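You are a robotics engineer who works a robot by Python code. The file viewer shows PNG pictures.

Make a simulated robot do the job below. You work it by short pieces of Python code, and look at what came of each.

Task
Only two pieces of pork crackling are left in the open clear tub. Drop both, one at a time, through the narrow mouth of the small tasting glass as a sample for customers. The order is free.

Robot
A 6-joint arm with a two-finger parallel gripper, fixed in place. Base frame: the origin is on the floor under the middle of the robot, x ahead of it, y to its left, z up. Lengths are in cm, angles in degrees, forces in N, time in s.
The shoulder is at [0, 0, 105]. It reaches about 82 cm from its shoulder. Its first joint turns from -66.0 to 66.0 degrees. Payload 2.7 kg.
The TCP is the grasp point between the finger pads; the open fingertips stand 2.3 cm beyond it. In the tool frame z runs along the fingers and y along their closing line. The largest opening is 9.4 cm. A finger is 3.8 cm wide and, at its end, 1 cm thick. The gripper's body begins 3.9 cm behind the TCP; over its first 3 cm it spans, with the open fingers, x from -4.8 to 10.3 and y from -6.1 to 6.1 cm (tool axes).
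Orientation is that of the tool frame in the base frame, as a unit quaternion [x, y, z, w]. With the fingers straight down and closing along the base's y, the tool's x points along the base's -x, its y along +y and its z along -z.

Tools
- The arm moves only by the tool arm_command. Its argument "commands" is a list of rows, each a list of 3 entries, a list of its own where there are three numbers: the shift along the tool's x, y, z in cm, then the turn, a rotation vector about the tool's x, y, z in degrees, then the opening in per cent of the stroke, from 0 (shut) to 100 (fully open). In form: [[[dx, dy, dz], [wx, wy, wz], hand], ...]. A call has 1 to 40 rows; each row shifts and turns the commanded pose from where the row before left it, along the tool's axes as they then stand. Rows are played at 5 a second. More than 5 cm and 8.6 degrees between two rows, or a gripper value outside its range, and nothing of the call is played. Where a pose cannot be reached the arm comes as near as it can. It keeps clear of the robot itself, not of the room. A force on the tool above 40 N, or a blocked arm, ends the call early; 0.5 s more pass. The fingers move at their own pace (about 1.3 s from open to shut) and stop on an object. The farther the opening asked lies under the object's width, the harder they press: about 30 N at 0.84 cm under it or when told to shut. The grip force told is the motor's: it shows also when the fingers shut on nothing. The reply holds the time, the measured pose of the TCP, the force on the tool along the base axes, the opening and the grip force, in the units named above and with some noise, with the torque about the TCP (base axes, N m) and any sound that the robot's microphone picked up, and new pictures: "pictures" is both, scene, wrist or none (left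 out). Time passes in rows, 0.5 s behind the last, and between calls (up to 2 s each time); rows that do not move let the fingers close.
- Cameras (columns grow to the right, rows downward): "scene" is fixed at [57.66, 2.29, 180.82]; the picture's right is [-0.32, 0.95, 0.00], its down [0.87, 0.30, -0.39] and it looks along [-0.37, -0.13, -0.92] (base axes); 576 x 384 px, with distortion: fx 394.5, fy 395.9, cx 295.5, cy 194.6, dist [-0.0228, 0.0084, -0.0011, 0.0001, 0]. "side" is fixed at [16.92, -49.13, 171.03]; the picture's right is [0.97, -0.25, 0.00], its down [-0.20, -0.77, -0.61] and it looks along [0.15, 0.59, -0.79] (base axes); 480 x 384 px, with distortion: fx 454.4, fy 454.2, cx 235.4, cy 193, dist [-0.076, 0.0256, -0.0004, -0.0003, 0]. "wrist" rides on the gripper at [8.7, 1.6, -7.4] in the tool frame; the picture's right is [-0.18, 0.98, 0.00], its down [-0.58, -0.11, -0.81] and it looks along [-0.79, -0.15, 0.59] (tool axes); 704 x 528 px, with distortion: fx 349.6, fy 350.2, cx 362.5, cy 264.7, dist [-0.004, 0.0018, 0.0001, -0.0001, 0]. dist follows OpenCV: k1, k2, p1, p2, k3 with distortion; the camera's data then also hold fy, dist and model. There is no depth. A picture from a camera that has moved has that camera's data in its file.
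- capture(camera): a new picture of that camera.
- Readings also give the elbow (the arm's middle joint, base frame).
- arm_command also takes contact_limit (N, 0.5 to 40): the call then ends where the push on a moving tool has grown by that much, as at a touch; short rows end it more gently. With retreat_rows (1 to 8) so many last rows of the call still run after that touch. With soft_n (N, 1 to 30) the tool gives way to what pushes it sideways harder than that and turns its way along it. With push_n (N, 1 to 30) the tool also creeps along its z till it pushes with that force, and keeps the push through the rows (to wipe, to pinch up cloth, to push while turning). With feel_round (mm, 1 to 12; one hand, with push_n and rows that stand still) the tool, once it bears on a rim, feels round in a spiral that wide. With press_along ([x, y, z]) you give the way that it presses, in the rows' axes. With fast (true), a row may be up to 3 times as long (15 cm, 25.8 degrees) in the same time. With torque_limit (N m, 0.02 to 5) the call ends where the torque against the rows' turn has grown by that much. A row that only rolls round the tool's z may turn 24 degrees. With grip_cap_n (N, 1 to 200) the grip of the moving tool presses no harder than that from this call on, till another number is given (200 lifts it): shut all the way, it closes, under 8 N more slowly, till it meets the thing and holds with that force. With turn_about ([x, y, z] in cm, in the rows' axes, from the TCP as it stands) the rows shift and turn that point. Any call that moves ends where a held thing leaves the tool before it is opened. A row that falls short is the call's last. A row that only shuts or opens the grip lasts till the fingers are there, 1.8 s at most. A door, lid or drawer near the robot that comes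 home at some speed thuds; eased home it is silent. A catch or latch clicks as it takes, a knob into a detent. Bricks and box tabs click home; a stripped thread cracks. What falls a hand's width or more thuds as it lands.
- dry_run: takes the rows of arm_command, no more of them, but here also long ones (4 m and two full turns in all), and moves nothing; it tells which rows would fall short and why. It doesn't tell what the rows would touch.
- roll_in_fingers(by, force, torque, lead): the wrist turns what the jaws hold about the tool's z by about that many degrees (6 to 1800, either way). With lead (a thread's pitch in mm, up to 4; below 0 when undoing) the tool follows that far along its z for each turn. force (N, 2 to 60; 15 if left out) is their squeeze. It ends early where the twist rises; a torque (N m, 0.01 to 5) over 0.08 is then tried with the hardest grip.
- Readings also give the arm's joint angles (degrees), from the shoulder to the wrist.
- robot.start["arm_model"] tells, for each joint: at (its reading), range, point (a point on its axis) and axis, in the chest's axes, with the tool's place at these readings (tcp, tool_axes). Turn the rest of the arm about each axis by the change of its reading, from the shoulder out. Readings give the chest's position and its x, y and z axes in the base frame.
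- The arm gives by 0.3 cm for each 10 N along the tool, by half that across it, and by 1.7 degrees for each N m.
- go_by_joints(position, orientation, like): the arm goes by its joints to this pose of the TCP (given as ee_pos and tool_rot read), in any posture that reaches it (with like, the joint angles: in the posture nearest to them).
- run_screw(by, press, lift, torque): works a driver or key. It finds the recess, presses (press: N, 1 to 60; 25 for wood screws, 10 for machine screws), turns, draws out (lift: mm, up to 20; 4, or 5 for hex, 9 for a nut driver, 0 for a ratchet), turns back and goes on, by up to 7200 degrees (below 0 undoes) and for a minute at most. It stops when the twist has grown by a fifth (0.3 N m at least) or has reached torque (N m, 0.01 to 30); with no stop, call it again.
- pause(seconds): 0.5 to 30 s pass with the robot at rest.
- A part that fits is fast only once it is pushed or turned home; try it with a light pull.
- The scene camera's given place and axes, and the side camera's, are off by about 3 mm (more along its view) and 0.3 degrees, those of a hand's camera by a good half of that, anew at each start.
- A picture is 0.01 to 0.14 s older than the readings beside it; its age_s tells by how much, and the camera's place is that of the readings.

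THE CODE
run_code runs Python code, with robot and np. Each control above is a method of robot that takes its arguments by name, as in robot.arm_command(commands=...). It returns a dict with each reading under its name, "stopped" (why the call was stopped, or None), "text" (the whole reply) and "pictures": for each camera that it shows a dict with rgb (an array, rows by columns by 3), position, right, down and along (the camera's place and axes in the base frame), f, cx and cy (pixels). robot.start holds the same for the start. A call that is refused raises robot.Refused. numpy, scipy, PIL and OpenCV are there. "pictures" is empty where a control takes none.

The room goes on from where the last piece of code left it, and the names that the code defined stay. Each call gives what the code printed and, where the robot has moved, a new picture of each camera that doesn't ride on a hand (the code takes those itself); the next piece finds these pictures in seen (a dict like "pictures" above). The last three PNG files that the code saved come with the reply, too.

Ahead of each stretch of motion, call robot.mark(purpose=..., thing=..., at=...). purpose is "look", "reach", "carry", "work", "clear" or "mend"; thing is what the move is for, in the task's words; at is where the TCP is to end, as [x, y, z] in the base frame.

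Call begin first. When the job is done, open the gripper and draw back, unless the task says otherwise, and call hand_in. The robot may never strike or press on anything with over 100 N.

Request:
begin()

```text
The code runs in /workdir/runs/start0.
time: 0.0
ee_pos: [29.95, 22.31, 118.38]
tool_rot: [-0.001, 1.0, 0.0, 0.0]
contact_force: [-0.3, 0.0, 0.1]
wrist_torque: [0.05, 0.0, 0.01]
width: 9.39
grip_force: 0.1
joint angles: [-44.2, 3.7, 0.0, 93.5, 0.0, 82.8, 44.1]
elbow: [3.7, 3.3, 136.89]
chest position: [-0.12, -0.0, 105.03]
chest axes: [[1.0, 0.0002, 0.0], [-0.0002, 1.0, 0.0], [0.0, 0.0, 1.0]]
at 0 s; pictures: scene, side
```

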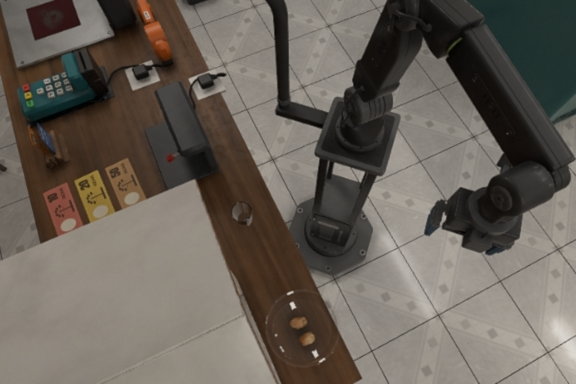

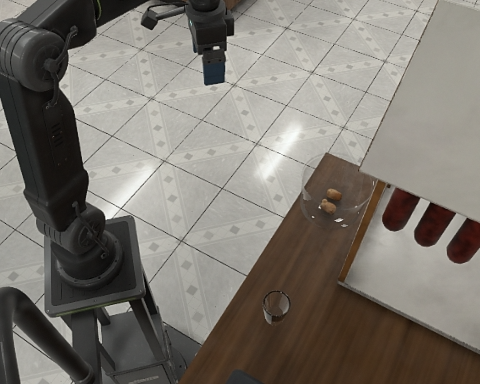

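```python
import cv2, json
from PIL import Image
print(robot.start.keys())
print(robot.start['text'])
print(robot.start['arm_model'])
P={}
for c in ['scene','side','wrist']:
    r=robot.capture(camera=c)
    P[c]=r['pictures'][c]
    print(c,{k:v for k,v in P[c].items() if k!='rgb'})
def crop(p,x0,y0,x1,y1,s,name):
    im=Image.fromarray(p['rgb'] if isinstance(p,dict) else p).crop((x0,y0,x1,y1)).resize(((x1-x0)*s,(y1-y0)*s),Image.BICUBIC)
    im.save(name)
crop(P['scene'],210,180,380,384,5,'a.png')
crop(P['side'],240,130,420,340,5,'b.png')
Image.fromarray(P['wrist']['rgb']).save('c.png')
```

```text
dict_keys(['stopped', 'text', 'time', 'ee_pos', 'tool_rot', 'contact_force', 'wrist_torque', 'width', 'grip_force', 'joint angles', 'elbow', 'chest position', 'chest axes', 'pictures', 'arm_model'])
time: 0.0
ee_pos: [29.95, 22.31, 118.38]
tool_rot: [-0.001, 1.0, 0.0, 0.0]
contact_force: [-0.3, 0.0, 0.1]
wrist_torque: [0.05, 0.0, 0.01]
width: 9.39
grip_force: 0.1
joint angles: [-44.2, 3.7, 0.0, 93.5, 0.0, 82.8, 44.1]
elbow: [3.7, 3.3, 136.89]
chest position: [-0.12, -0.0, 105.03]
chest axes: [[1.0, 0.0002, 0.0], [-0.0002, 1.0, 0.0], [0.0, 0.0, 1.0]]
{'at': [-44.16, 3.65, 0.0, 93.48, 0.02, 82.83, 44.09], 'range': [[-64.0, 64.0], [-84.0, 118.0], [0.0, 0.0], [2.0, 147.0], [-164.0, 164.0], [-115.0, 115.0], [-172.0, 172.0]], 'point': [[0.0, 0.0, -11.7], [0.0, 0.0, 0.0], [0.44, 0.43, 9.58], [3.48, 3.38, 31.76], [11.03, 10.71, 33.28], [29.9, 22.26, 30.58], [29.9, 22.26, 24.08]], 'axis': [[0.0, 0.0, -1.0], [-0.6966, 0.7174, 0.0], [0.0, 0.0, 0.0], [-0.6966, 0.7174, 0.0], [0.7119, 0.6912, -0.1241], [-0.6966, 0.7175, 0.0004], [0.0003, 0.0008, -1.0]], 'slides': [False, False, False, False, False, False, False], 'tcp': [29.91, 22.27, 13.38], 'tool_axes': [[-1.0, -0.0011, -0.0003], [-0.0011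, 1.0, 0.0008], [0.0003, 0.0008, -1.0]]}
scene {'position': array([ 57.66,   2.29, 180.82]), 'right': array([-0.3234,  0.9463,  0.    ]), 'down': array([ 0.8716,  0.2979, -0.3894]), 'along': array([-0.3685, -0.1259, -0.9211]), 'f': 394.5, 'cx': 295.5, 'cy': 194.6, 'fy': 395.9, 'dist': array([-0.0228,  0.0084, -0.0011,  0.0001,  0.    ]), 'model': 'radial', 'age_s': 0.024}
side {'position': array([ 16.92, -49.13, 171.03]), 'right': array([ 0.9691, -0.2466,  0.    ]), 'down': array([-0.1956, -0.7684, -0.6093]), 'along': array([ 0.1503,  0.5905, -0.7929]), 'f': 454.4, 'cx': 235.4, 'cy': 193.0, 'fy': 454.2, 'dist': array([-0.076 ,  0.0256, -0.0004, -0.0003,  0.    ]), 'model': 'radial', 'age_s': 0.025}
wrist {'position': array([ 21.23,  23.94, 125.99]), 'right': array([ 1.822e-01,  9.832e-01, -5.000e-04]), 'down': array([ 0.5811, -0.1073,  0.8068]), 'along': array([ 0.7932, -0.1472, -0.5909]), 'f': 349.6, 'cx': 362.5, 'cy': 264.7, 'fy': 350.2, 'dist': array([-0.004 ,  0.0018,  0.0001, -0.0001,  0.    ]), 'model': 'radial', 'age_s': 0.035}
at 0 s; pictures: a.png, b.png, c.png
```

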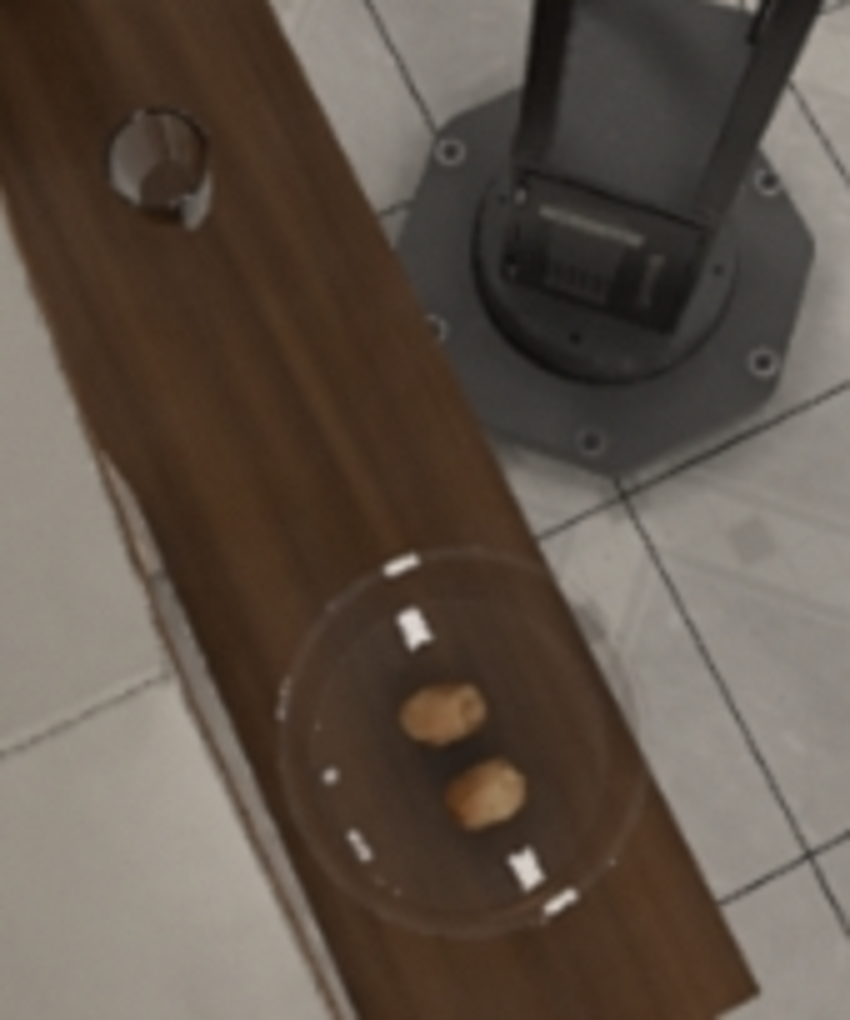

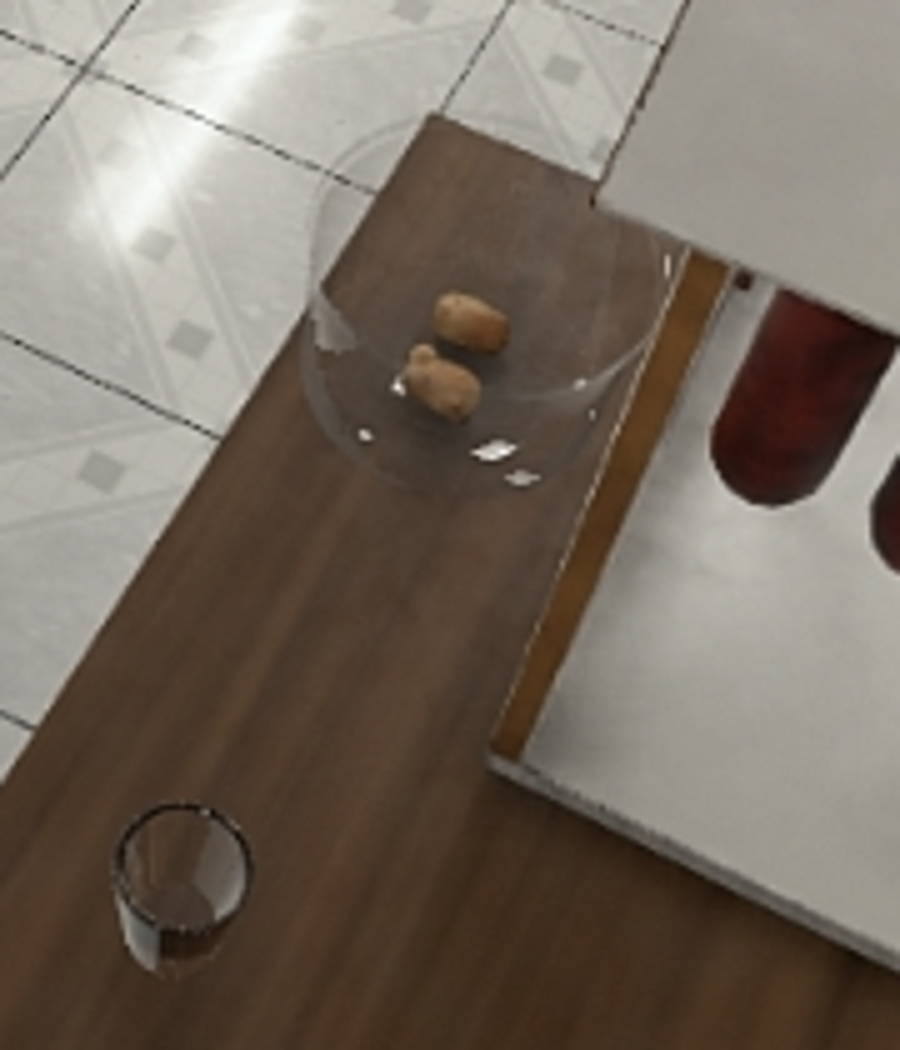

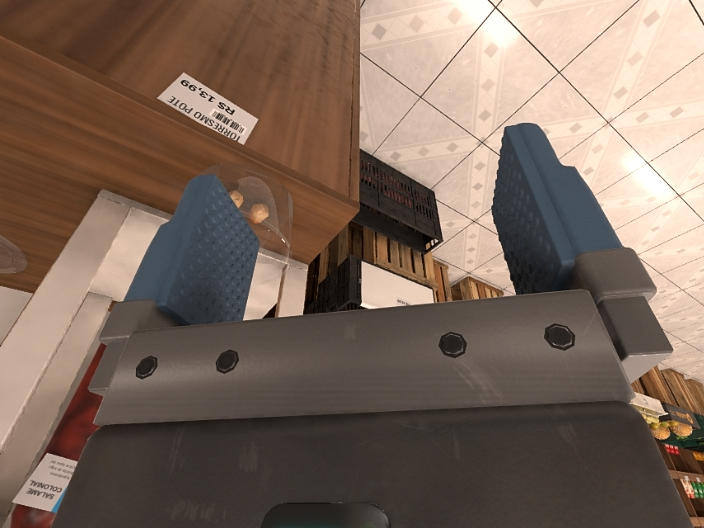

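```python
from scipy.spatial.transform import Rotation as Rot, Slerp
from scipy.optimize import least_squares
def K(p): return np.array([[p['f'],0,p['cx']],[0,p['fy'],p['cy']],[0,0,1.]])
def RM(p): return np.array([p['right'],p['down'],p['along']],float)
def ray(p,u,v):
    x=cv2.undistortPoints(np.array([[[u,v]]],float),K(p),np.array(p['dist'],float))[0,0]
    d=RM(p).T@np.array([x[0],x[1],1]); return np.array(p['position'],float),d/np.linalg.norm(d)
def proj(p,X):
    X=np.atleast_2d(np.array(X,float)); c=(X-p['position'])@RM(p).T
    return cv2.projectPoints(c,np.zeros(3),np.zeros(3),K(p),np.array(p['dist'],float))[0][:,0]
def tri(*obs):
    A=np.zeros((3,3));b=np.zeros(3);rs=[]
    for p,u,v in obs:
        o,d=ray(p,u,v);M=np.eye(3)-np.outer(d,d);A+=M;b+=M@o;rs.append((o,M))
    X=np.linalg.solve(A,b)
    return X.round(2),[round(float(np.linalg.norm(M@(X-o))),2) for o,M in rs]
def onz(p,u,v,z):
    o,d=ray(p,u,v);return o+d*(z-o[2])/d[2]
S,D,W=P['scene'],P['side'],P['wrist']
sa=lambda x,y:(S,210+x/5-.5,180+y/5-.5)
sb=lambda x,y:(D,240+x/5-.5,130+y/5-.5)
print('p1',tri(sa(442,714),sb(442,385)))
print('p2',tri(sa(487,794),sb(471,323)), tri(sa(487,794),sb(471,323),(W,259,213)))
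print('glass rim',tri(sa(157,162),sb(183,868)))
print('corner',tri(sa(760,993),sb(432,113)),tri(sa(760,993),sb(432,113),(W,360,207)))
def avg(c,n=12):
    ims=[robot.capture(camera=c)['pictures'][c] for i in range(n)]
    p=dict(ims[-1]);p['rgb']=np.mean([i['rgb'] for i in ims],0).round().astype(np.uint8);p['position']=np.mean([i['position'] for i in ims],0)
    for k in ['right','down','along']: p[k]=np.mean([i[k] for i in ims],0)
    return p
S,D,W=avg('scene'),avg('side'),avg('wrist')
def crop(p,x0,y0,x1,y1,s,name,g=1.0):
    a=p['rgb'] if isinstance(p,dict) else p
    a=np.clip(a.astype(float)*g,0,255).astype(np.uint8)
    im=Image.fromarray(a).crop((x0,y0,x1,y1)).resize(((x1-x0)*s,(y1-y0)*s),Image.BICUBIC)
    im.save(name);return im
crop(S,0,0,576,384,2,'a.png',1.3);crop(D,0,0,480,384,3,'b.png',1.3);crop(W,170,150,370,330,5,'c.png',1.1)
```

```text
p1 (array([50.05,  0.45, 93.02]), [0.25, 0.25])
p2 (array([52.49,  3.27, 93.  ]), [0.24, 0.24]) (array([52.57,  3.57, 92.21]), [0.44, 0.33, 0.26])
glass rim (array([ 32.  , -19.35,  97.11]), [0.22, 0.22])
corner (array([56.1 , 16.43, 91.56]), [0.31, 0.31]) (array([56.18, 17.  , 90.26]), [0.56, 0.57, 0.45])
at 0 s; pictures: a.png, b.png, c.png
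```

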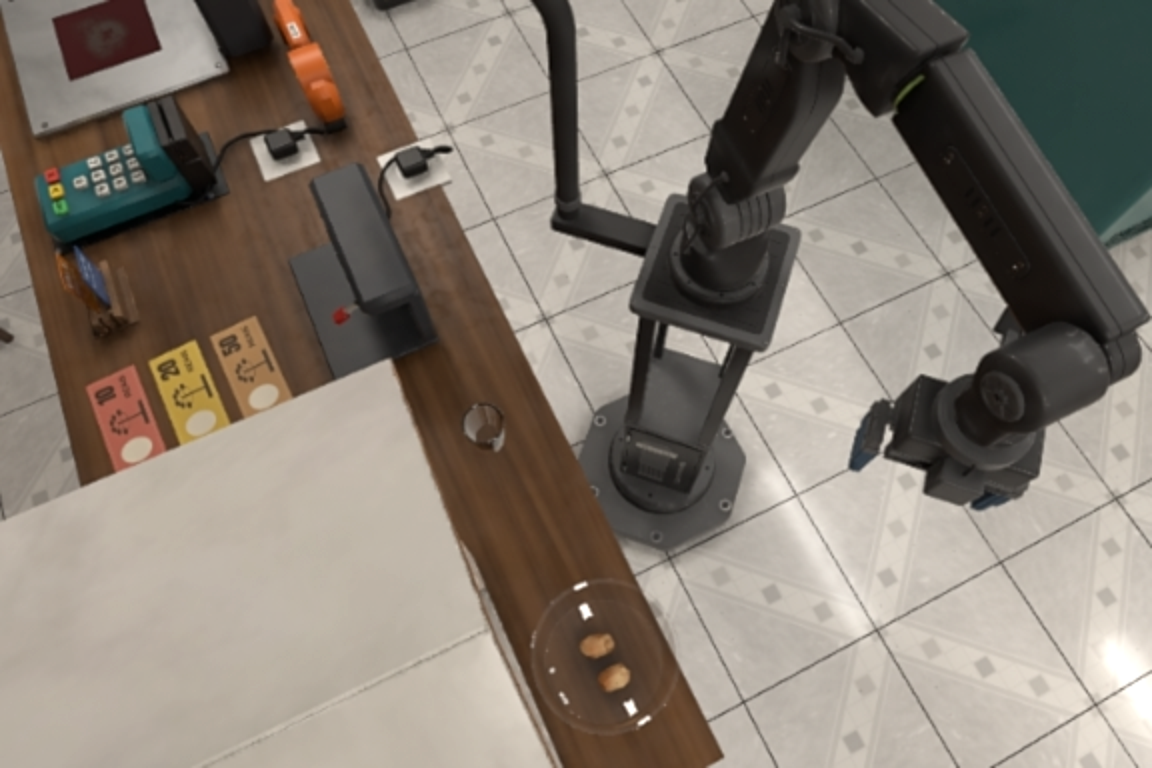

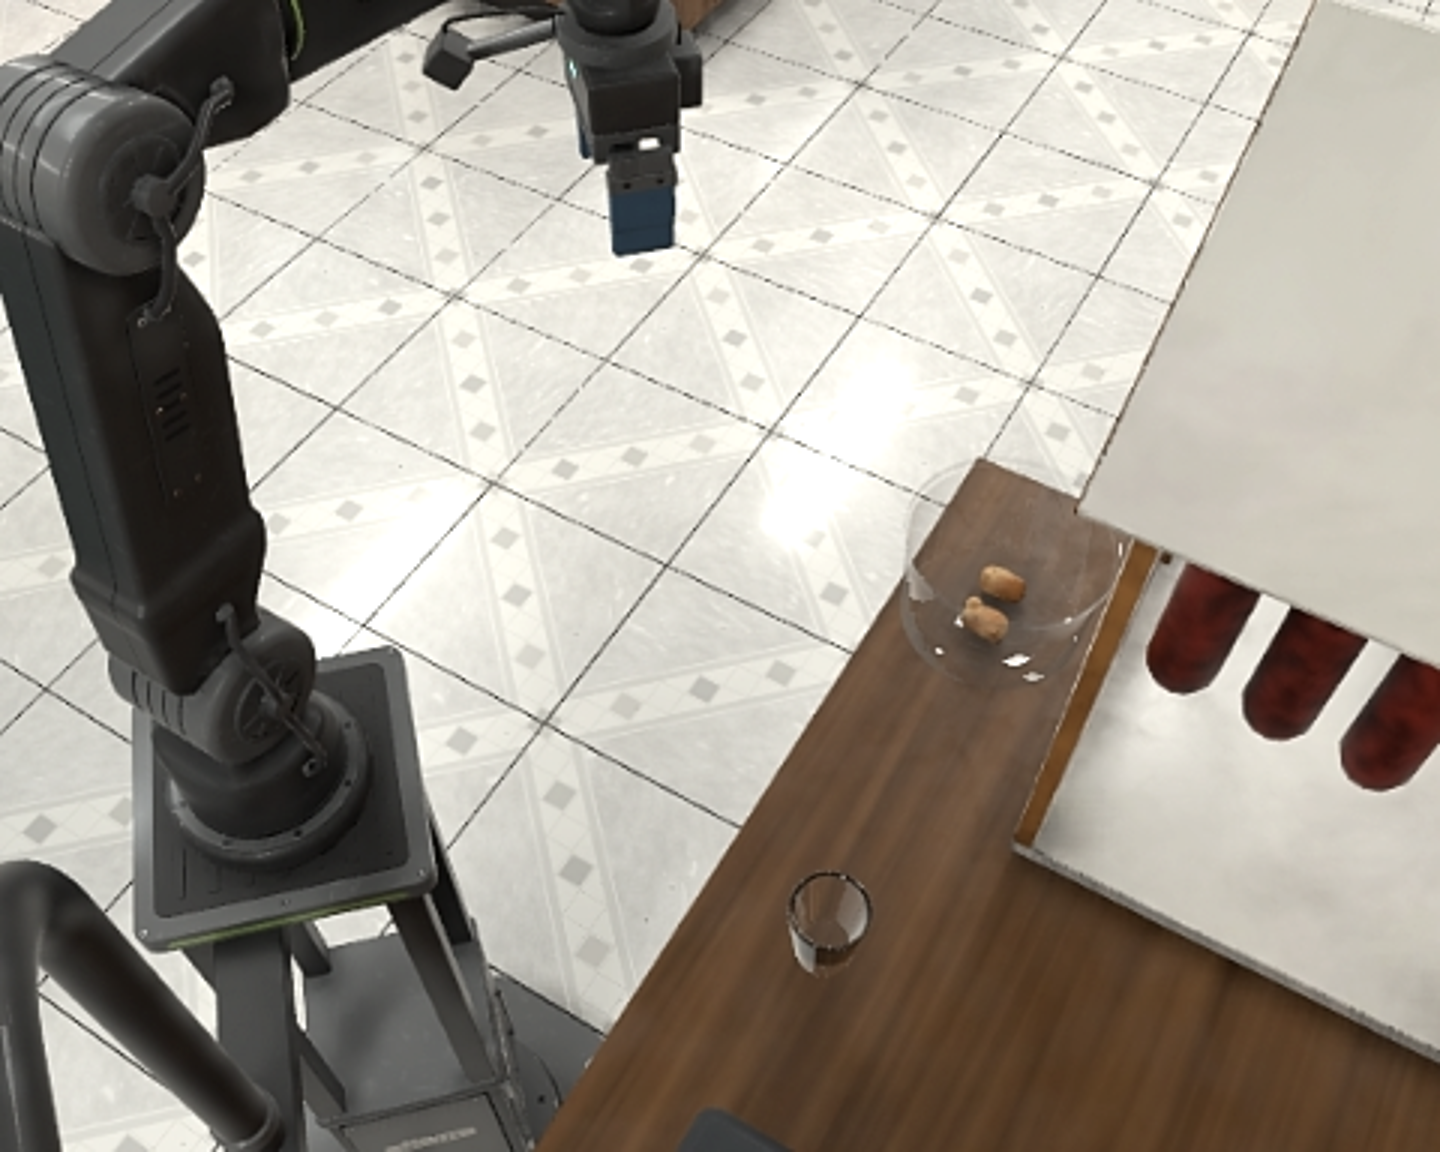

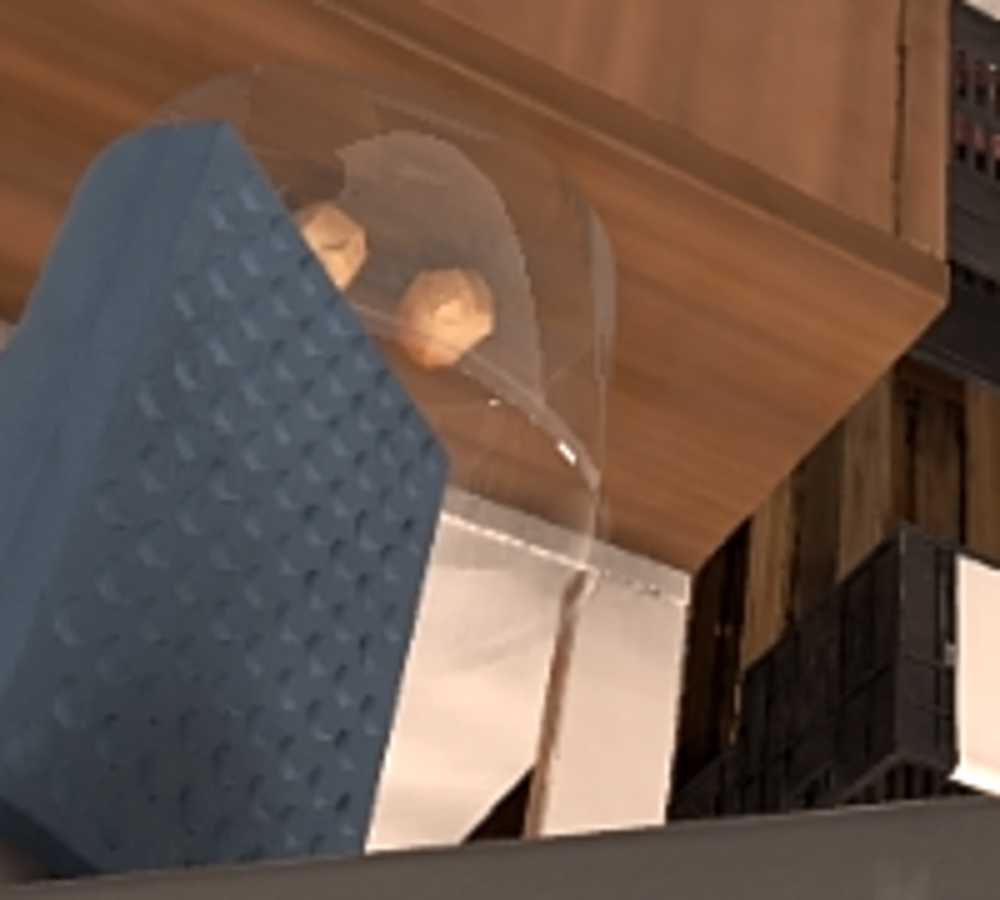

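```python
print('case top corner',tri((S,394/2-.5,359/2-.5),(D,1077/3-.5,509/3-.5)))
X,_=tri((S,394/2-.5,359/2-.5),(D,1077/3-.5,509/3-.5))
print('top edge',onz(D,1313/3,0,X[2]),onz(S,552/2,767/2,X[2]),onz(S,0,260,X[2]))
for z in (90,91): 
    print('base corner',onz(D,1014/3,853/3,z), 'far', onz(W,170+692/5,150+575/5,z))
    print('edge',onz(D,528/3,1151/3,z),onz(D,978/3,457/3,z),onz(S,722/2,758/2,z),onz(S,352/2,0,z))
def enh(p,x0,y0,x1,y1,s,name):
    a=p['rgb'][y0:y1,x0:x1]
    a=cv2.resize(a,None,fx=s,fy=s,interpolation=cv2.INTER_CUBIC)
    l=cv2.cvtColor(a,cv2.COLOR_RGB2LAB);l[...,0]=cv2.createCLAHE(4,(4,4)).apply(l[...,0]);a=cv2.cvtColor(l,cv2.COLOR_LAB2RGB)
    Image.fromarray(a).save(name)
enh(S,255,280,350,375,10,'a.png');enh(D,290,140,390,240,10,'b.png');crop(D,130,0,250,100,8,'c.png',1.8)
```

```text
case top corner (array([ 39.71, -18.77, 130.12]), [0.06, 0.06])
top edge [ 69.59419627  13.95935745 130.12      ] [ 60.68742214   0.92141326 130.12      ] [ 58.8269664  -38.46085287 130.12      ]
base corner [ 46.19820101 -15.63645145  90.        ] far [67.91494409  5.67782986 90.        ]
edge [ 12.18543679 -26.3511928   90.        ] [56.63782664 17.85180515 90.        ] [56.52397094 16.43140464 90.        ] [-29.64287869 -67.67259247  90.        ]
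base corner [ 45.83687556 -16.04979896  91.        ] far [66.61777977  6.18525332 91.        ]
edge [ 12.24386655 -26.63230853  91.        ] [56.14766464 17.02517545 91.        ] [56.53647951 16.2756966  91.        ] [-28.68160497 -66.90224901  91.        ]
at 0 s; pictures: a.png, b.png, c.png
```

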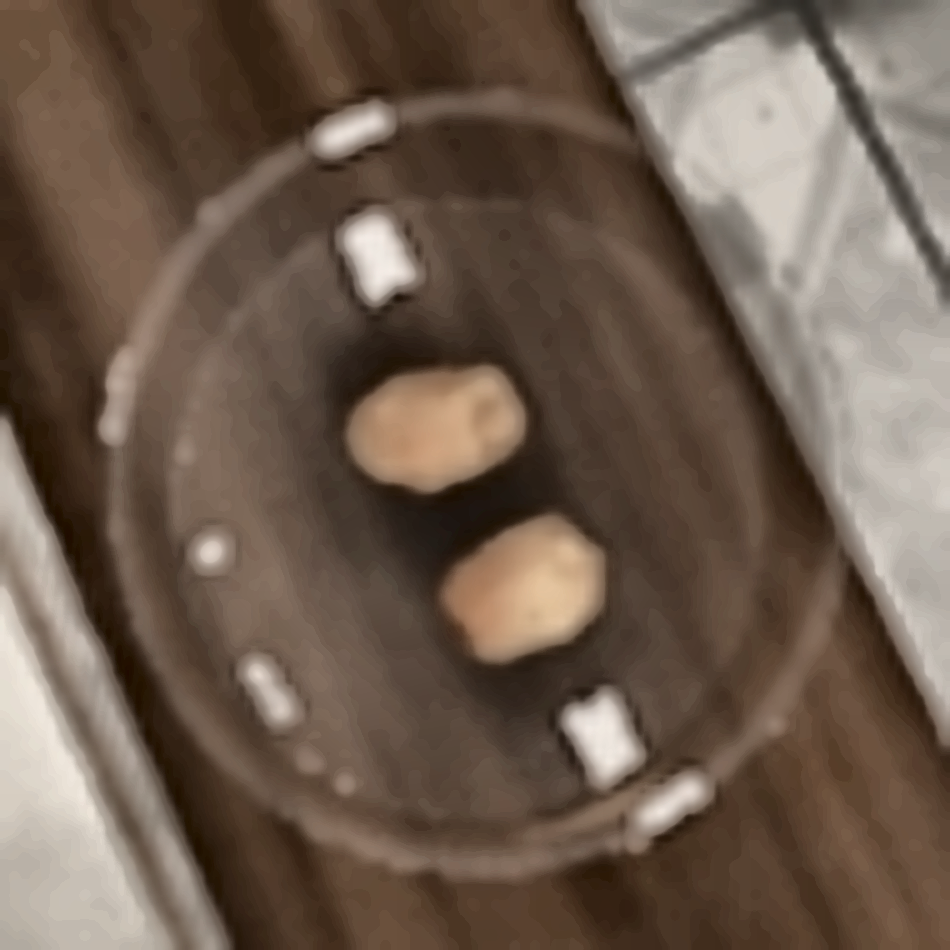

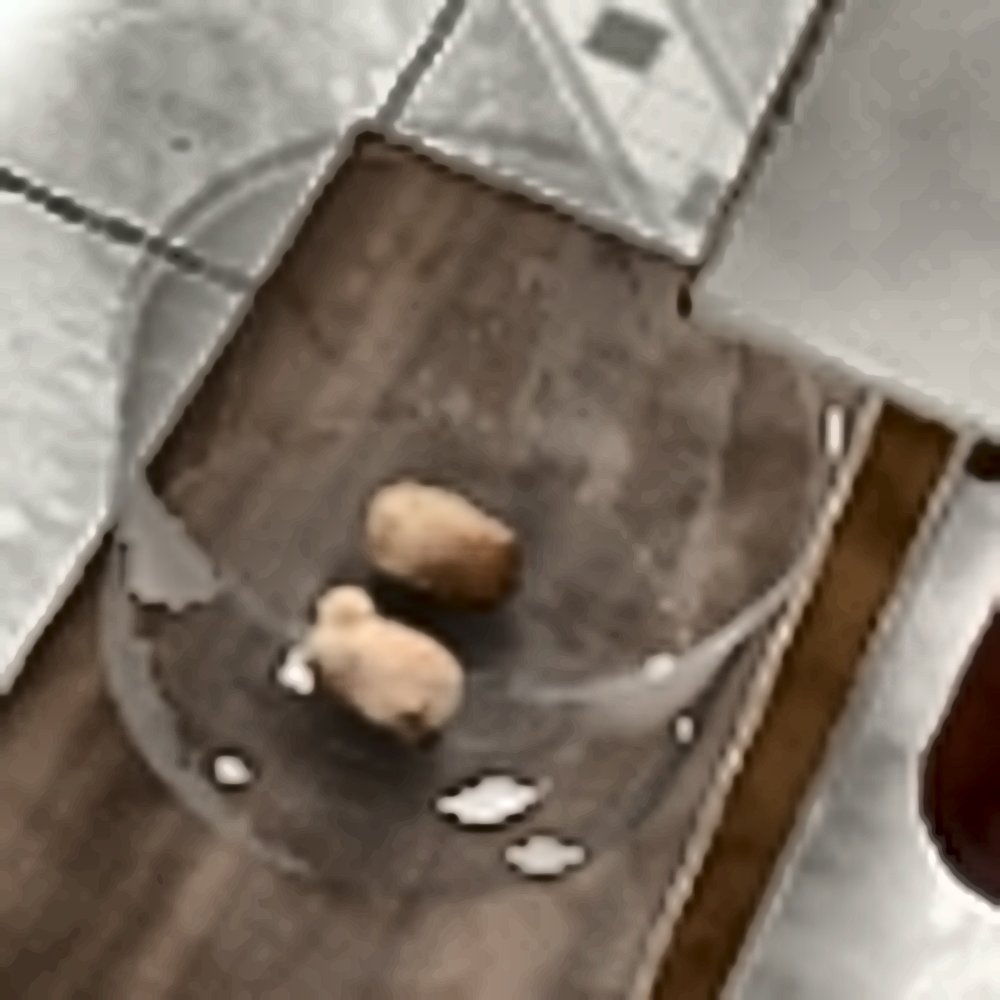

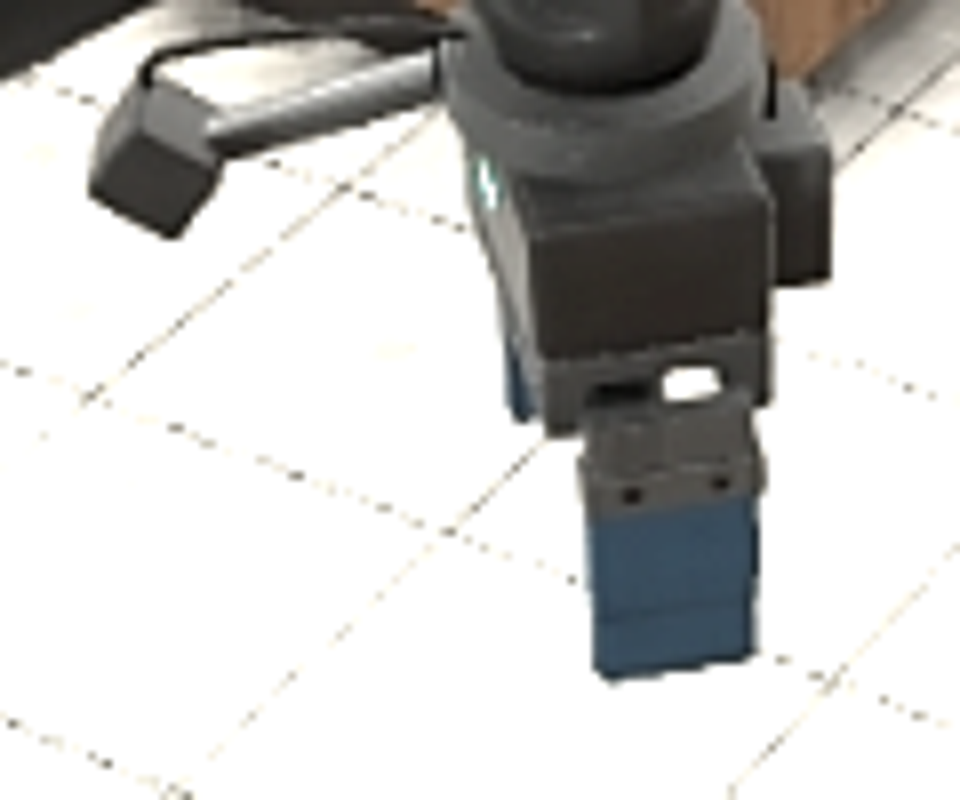

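```python
A=np.array([1,1,0])/2**.5; N=np.array([1,-1,0])/2**.5
an=lambda X:np.array([np.dot(X,A),np.dot(X,N),X[2]]).round(2)
X,e=tri((S,484/2-.5,630/2-.5),(D,1313/3-.5,-.5));print('ridge',X,e,an(X))
def fitc(obs,x0):
    def f(x): return [np.linalg.norm(onz(p,u,v,x[2])[:2]-x[:2])-x[3] for p,u,v in obs]
    r=least_squares(f,x0);return r.x.round(2),np.round(r.fun,2)
s10=lambda x,y:(S,255+x/10-.5,280+y/10-.5)
d10=lambda x,y:(D,290+x/10-.5,140+y/10-.5)
w5=lambda x,y:(W,170+x/5-.5,150+y/5-.5)
rimS=[s10(*q) for q in [(500,100),(352,128),(210,210),(120,380),(115,520),(170,690),(320,830),(480,865),(668,808),(778,727),(835,590),(620,135)]]
rimD=[d10(*q) for q in [(320,145),(200,200),(135,300),(122,420),(230,590),(560,695),(660,672),(780,595),(838,430),(500,143),(590,165)]]
rimW=[w5(*q) for q in [(380,322),(480,370),(567,452),(595,490)]]
print(fitc(rimS+rimD,[51,2,99,7.6]));print(fitc(rimS+rimD+rimW,[51,2,99,7.6]))
botS=[s10(*q) for q in [(480,203),(620,250),(730,370),(765,510),(720,680),(185,450),(210,340),(300,250),(345,783)]]
botD=[d10(*q) for q in [(105,640),(150,770),(290,875),(400,897),(640,820)]]
botW=[w5(*q) for q in [(170,105),(270,63),(400,85),(520,140),(600,220)]]
print(fitc(botS+botD+botW,[51,2,92,6.6]))
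enh(S,225,195,260,232,24,'a.png');enh(D,255,283,298,332,20,'b.png');crop(W,0,100,704,528,2,'c.png')
```

```text
ridge [ 55.16  -3.74 141.56] [0.34, 0.34] [ 36.36  41.65 141.56]
(array([ 51.18,   1.7 , 100.34,   7.23]), array([-0.21, -0.23,  0.12,  0.17,  0.09,  0.14,  0.09, -0.04, -0.19,
        0.03, -0.18, -0.36,  0.2 ,  0.3 ,  0.11,  0.16,  0.14,  0.05,
       -0.06, -0.13, -0.11, -0.04, -0.06]))
(array([51.18,  1.94, 99.81,  7.33]), array([-0.15, -0.09,  0.31,  0.36,  0.25,  0.2 ,  0.03, -0.21, -0.46,
       -0.28, -0.49, -0.39,  0.27,  0.25, -0.07, -0.12, -0.2 , -0.18,
       -0.21, -0.15,  0.04,  0.14,  0.16,  0.44,  0.36,  0.08,  0.13]))
(array([51.15,  1.78, 90.9 ,  6.36]), array([-0.05, -0.26, -0.3 , -0.28, -0.18,  0.24,  0.53,  0.31,  0.05,
        0.18, -0.02, -0.28, -0.5 , -0.37, -0.02,  0.25,  0.05,  0.21,
        0.43]))
at 0 s; pictures: a.png, b.png, c.png
```

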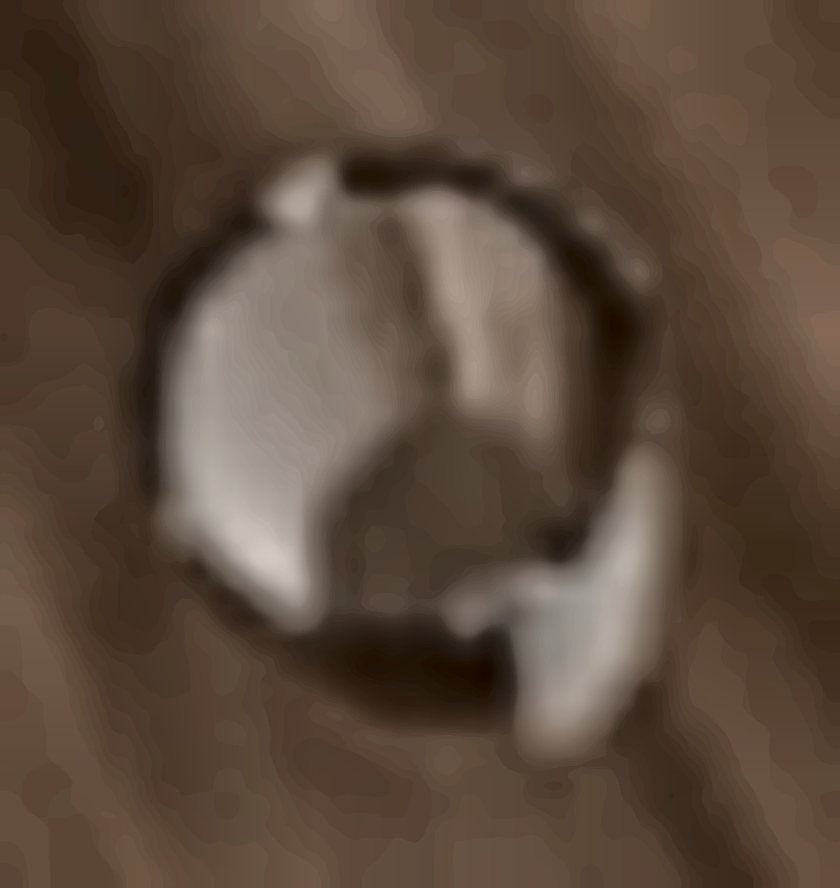

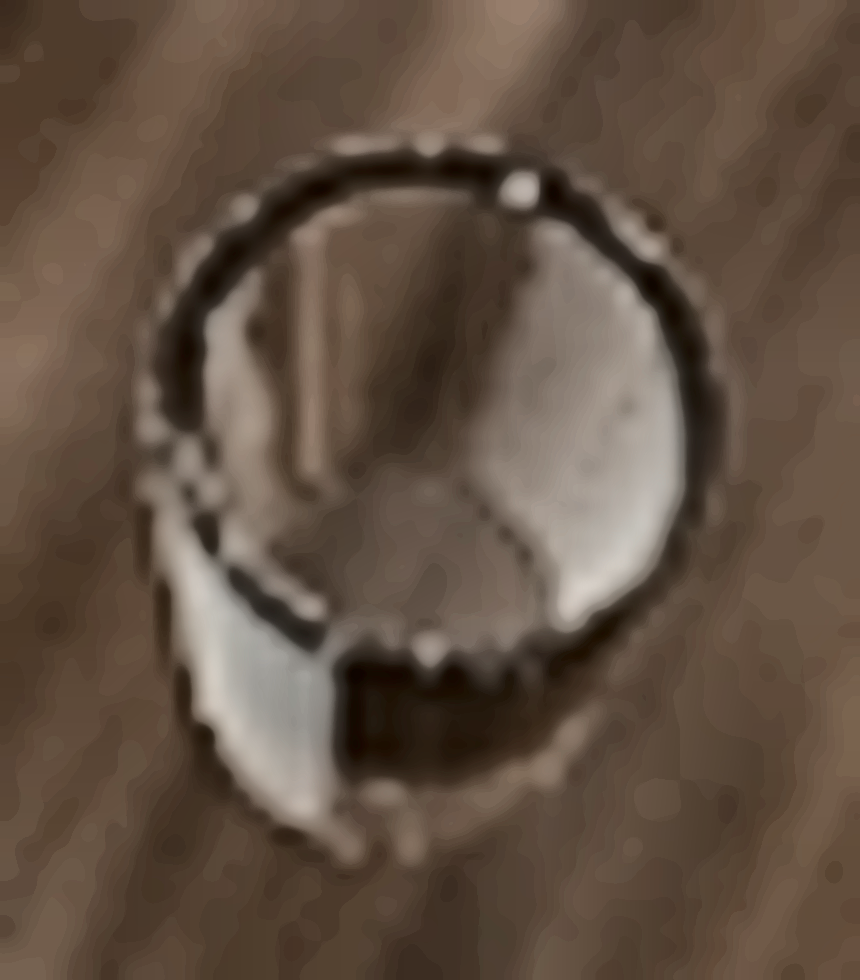

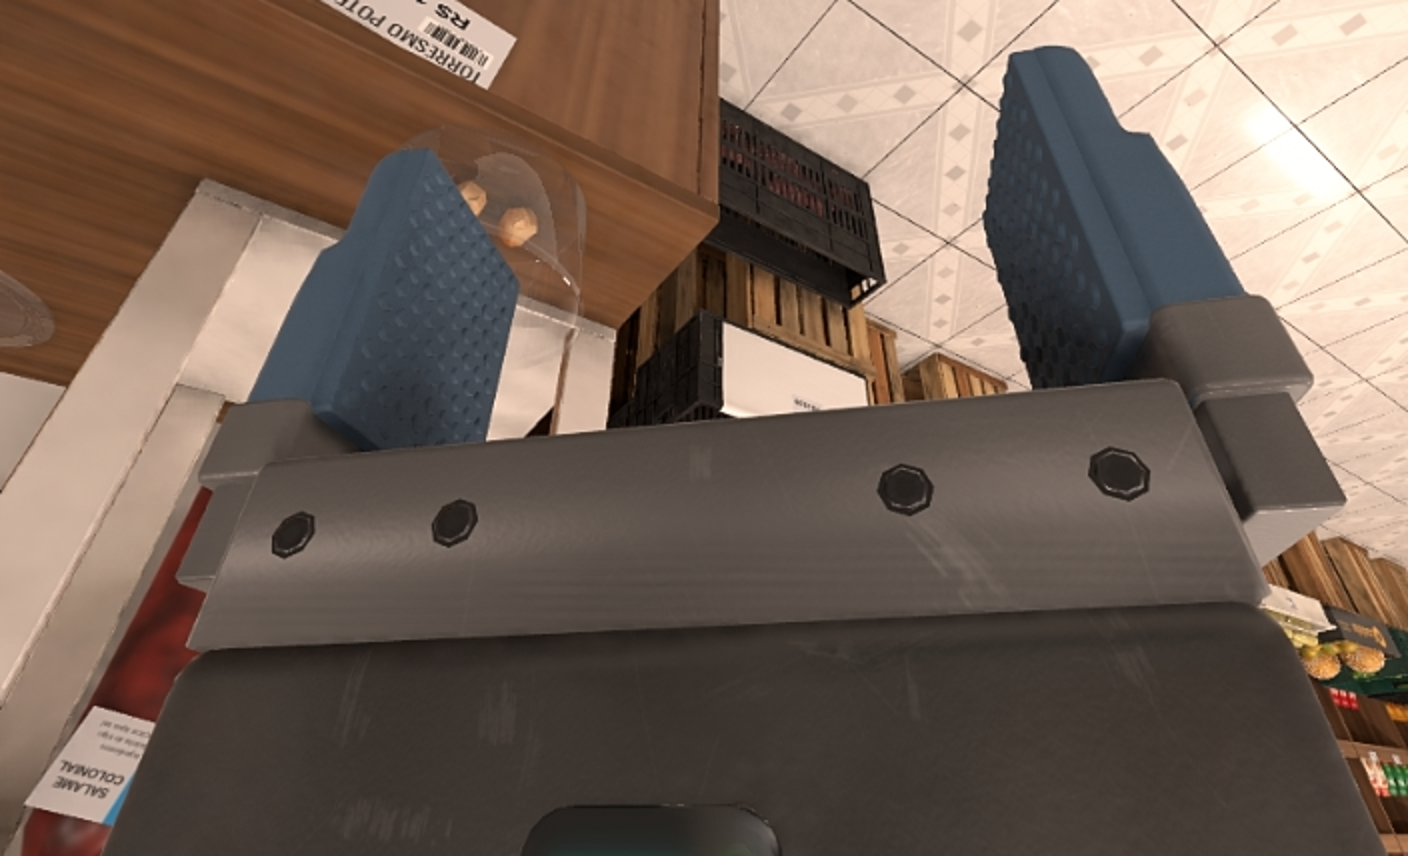

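```python
WT=dict(W);WT.update(position=np.array([8.7,1.6,-7.4]))
R0=Rot.from_quat(robot.start['tool_rot']).as_matrix();p0=np.array(robot.start['ee_pos'])
for k in ['right','down','along']: WT[k]=R0.T@W[k]
print(R0.T@(W['position']-p0),WT['right'],WT['down'],WT['along'])
def onax(p,u,v,ax,val):
    o,d=ray(p,u,v);return (o+d*(val-o[ax])/d[ax]).round(2)
w2=lambda x,y:(WT,x/2-.5,100+y/2-.5)
print('rail bottom',onax(*w2(268,463),2,-3.9),onax(*w2(1178,380),2,-3.9))
for x in (2.0,2.3,2.6):
  print(x,'rail', [onax(*w2(*q),0,x) for q in [(268,463),(1178,380),(188,648),(1268,600),(103,855),(1385,855)]])
print('finger', [onax(*w2(*q),0,1.9) for q in [(1012,52),(1075,52),(1120,130),(1150,135),(1245,295),(1120,322),(1270,300),(1312,380),(1345,503),(430,150),(385,155),(250,400),(203,470)]])
# side cam in tool frame
DT=dict(D);DT['position']=R0.T@(D['position']-p0)
ST=dict(S);ST['position']=R0.T@(S['position']-p0)
for k in ['right','down','along']: DT[k]=R0.T@D[k];ST[k]=R0.T@S[k]
d8=lambda x,y:(DT,130+x/8-.5,y/8-.5)
print('cam cube',[onax(*d8(*q),1,y) for y in (0.4,1.6) for q in [(172,240),(90,190),(222,165),(140,115),(185,80),(105,118)]])
print('rod',onax(*d8(215,145),1,1.6),onax(*d8(440,75),1,0.5))
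print('body',[onax(*d8(*q),1,-4.2) for q in [(548,435),(772,402),(540,362),(770,335),(530,235),(768,205)]])
print('box',[onax(*d8(*q),1,-2) for q in [(832,280),(832,145),(775,285)]])
print('finger',[onax(*d8(*q),1,-5.7) for q in [(600,682),(757,655)]])
print((proj(DT,[8.7,1.6,-7.4])+.5-[130,0])*8)
crop(S,410,140,576,270,7,'a.png',2.2)
```

```text
[ 8.71672256  1.64743672 -7.61      ] [-1.84166034e-01  9.82833634e-01  5.00000000e-04] [-0.58088424 -0.10846198 -0.8068    ] [-0.79290401 -0.1487861   0.5909    ]
rail bottom [ 2.44 -4.91 -3.9 ] [ 2.45  4.74 -3.9 ]
2.0 rail [array([ 2.  , -5.37, -3.65]), array([ 2.  ,  4.97, -3.65]), array([ 2.  , -5.4 , -5.76]), array([ 2.  ,  4.91, -5.78]), array([ 2.  , -5.37, -7.49]), array([ 2.  ,  4.93, -7.47])]
2.3 rail [array([ 2.3 , -5.06, -3.82]), array([ 2.3 ,  4.82, -3.81]), array([ 2.3 , -5.09, -5.83]), array([ 2.3 ,  4.76, -5.85]), array([ 2.3 , -5.06, -7.49]), array([ 2.3 ,  4.79, -7.46])]
2.6 rail [array([ 2.6 , -4.75, -3.99]), array([ 2.6 ,  4.67, -3.98]), array([ 2.6 , -4.77, -5.91]), array([ 2.6 ,  4.61, -5.93]), array([ 2.6 , -4.75, -7.48]), array([ 2.6 ,  4.64, -7.46])]
finger [array([1.9 , 4.77, 2.34]), array([1.9 , 5.61, 2.09]), array([1.9 , 5.67, 0.26]), array([1.9 , 5.98, 0.08]), array([ 1.9 ,  6.04, -2.63]), array([ 1.9 ,  4.71, -2.81]), array([ 1.9 ,  6.24, -2.73]), array([ 1.9 ,  6.2 , -3.73]), array([ 1.9 ,  5.91, -4.98]), array([ 1.9 , -4.86,  2.21]), array([ 1.9 , -5.74,  2.27]), array([ 1.9 , -6.18, -2.61]), array([ 1.9 , -6.4 , -3.61])]
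cam cube [array([ 9.94,  0.4 , -7.91]), array([11.5 ,  0.4 , -9.39]), array([ 8.63,  0.4 , -9.52]), array([ 10.19,   0.4 , -10.96]), array([  9.14,   0.4 , -11.61]), array([ 10.93,   0.4 , -11.01]), array([ 9.88,  1.6 , -7.16]), array([11.47,  1.6 , -8.67]), array([ 8.55,  1.6 , -8.8 ]), array([ 10.14,   1.6 , -10.26]), array([  9.07,   1.6 , -10.92]), array([ 10.89,   1.6 , -10.31])]
rod [ 8.64  1.6  -9.3 ] [  3.73   0.5  -10.84]
body [array([ 2.7 , -4.2 , -4.69]), array([-2.36, -4.2 , -4.65]), array([ 2.76, -4.2 , -6.57]), array([-2.34, -4.2 , -6.38]), array([ 2.77, -4.2 , -9.67]), array([-2.35, -4.2 , -9.57])]
box [array([-4.3 , -2.  , -6.05]), array([-4.31, -2.  , -9.4 ]), array([-2.99, -2.  , -6.13])]
finger [array([ 2.16, -5.7 ,  1.11]), array([-1.54, -5.7 ,  1.07])]
[[223.79826161 222.61002394]]
at 0 s; pictures: a.png
```

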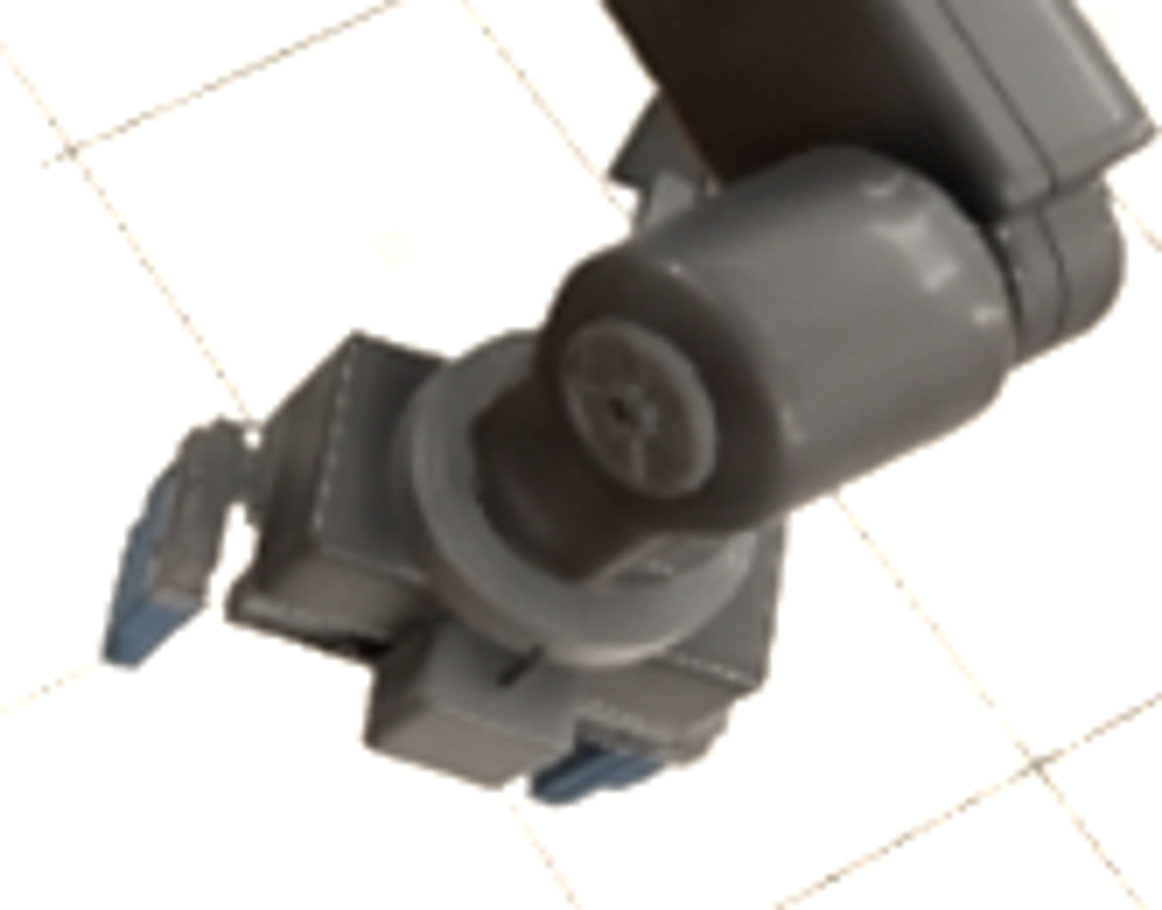

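```python
def adj(p,x):
    q=dict(p);q['position']=p['position']+x[:3];R=Rot.from_rotvec(np.radians(x[3:6])).as_matrix()
    for k in ['right','down','along']: q[k]=R@p[k]
    return q
def blob(p,u,v,r=12,th=None):
    a=p['rgb'][v-r:v+r+1,u-r:u+r+1].astype(float)
    return a
s24=lambda x,y:(S,225+x/24-.5,195+y/24-.5)
d20=lambda x,y:(D,255+x/20-.5,283+y/20-.5)
gS=[s24(*q) for q in [(390,170),(250,222),(170,310),(143,420),(175,535),(250,615),(390,645),(560,560),(622,430),(615,320),(550,220)]]
gD=[d20(*q) for q in [(420,165),(280,207),(195,310),(178,400),(205,530),(300,635),(430,660),(590,635),(680,540),(705,420),(655,275),(520,190)]]
print(fitc(gS+gD,[32,-19,97,2.3]))
crop(W,0,215,60,295,12,'a.png',1.3)
crop(D,255,283,298,332,20,'b.png',1.8)
crop(S,225,195,260,232,24,'c.png',1.8)
print('case base corner',tri((D,1014/3-.5,853/3-.5),(W,204/2-.5,100+178/2-.5)))
print('uv lamp',tri((S,437/2,342/2),(D,705/3,1108/3)),tri((S,417/2,288/2),(D,705/3,1108/3)))
```

```text
(array([ 31.99, -19.44,  97.31,   2.33]), array([-0.06, -0.02,  0.06,  0.11,  0.15,  0.22,  0.16, -0.05, -0.21,
       -0.22, -0.14,  0.11,  0.17,  0.15,  0.11,  0.12,  0.1 , -0.13,
       -0.13, -0.19, -0.2 , -0.08, -0.05]))
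case base corner (array([ 45.84, -15.78,  90.57]), [0.09, 0.09])
uv lamp (array([ 22.93, -28.49,  95.4 ]), [0.87, 0.87]) (array([ 21.68, -30.47, 104.2 ]), [0.07, 0.07])
at 0 s; pictures: a.png, b.png, c.png
```

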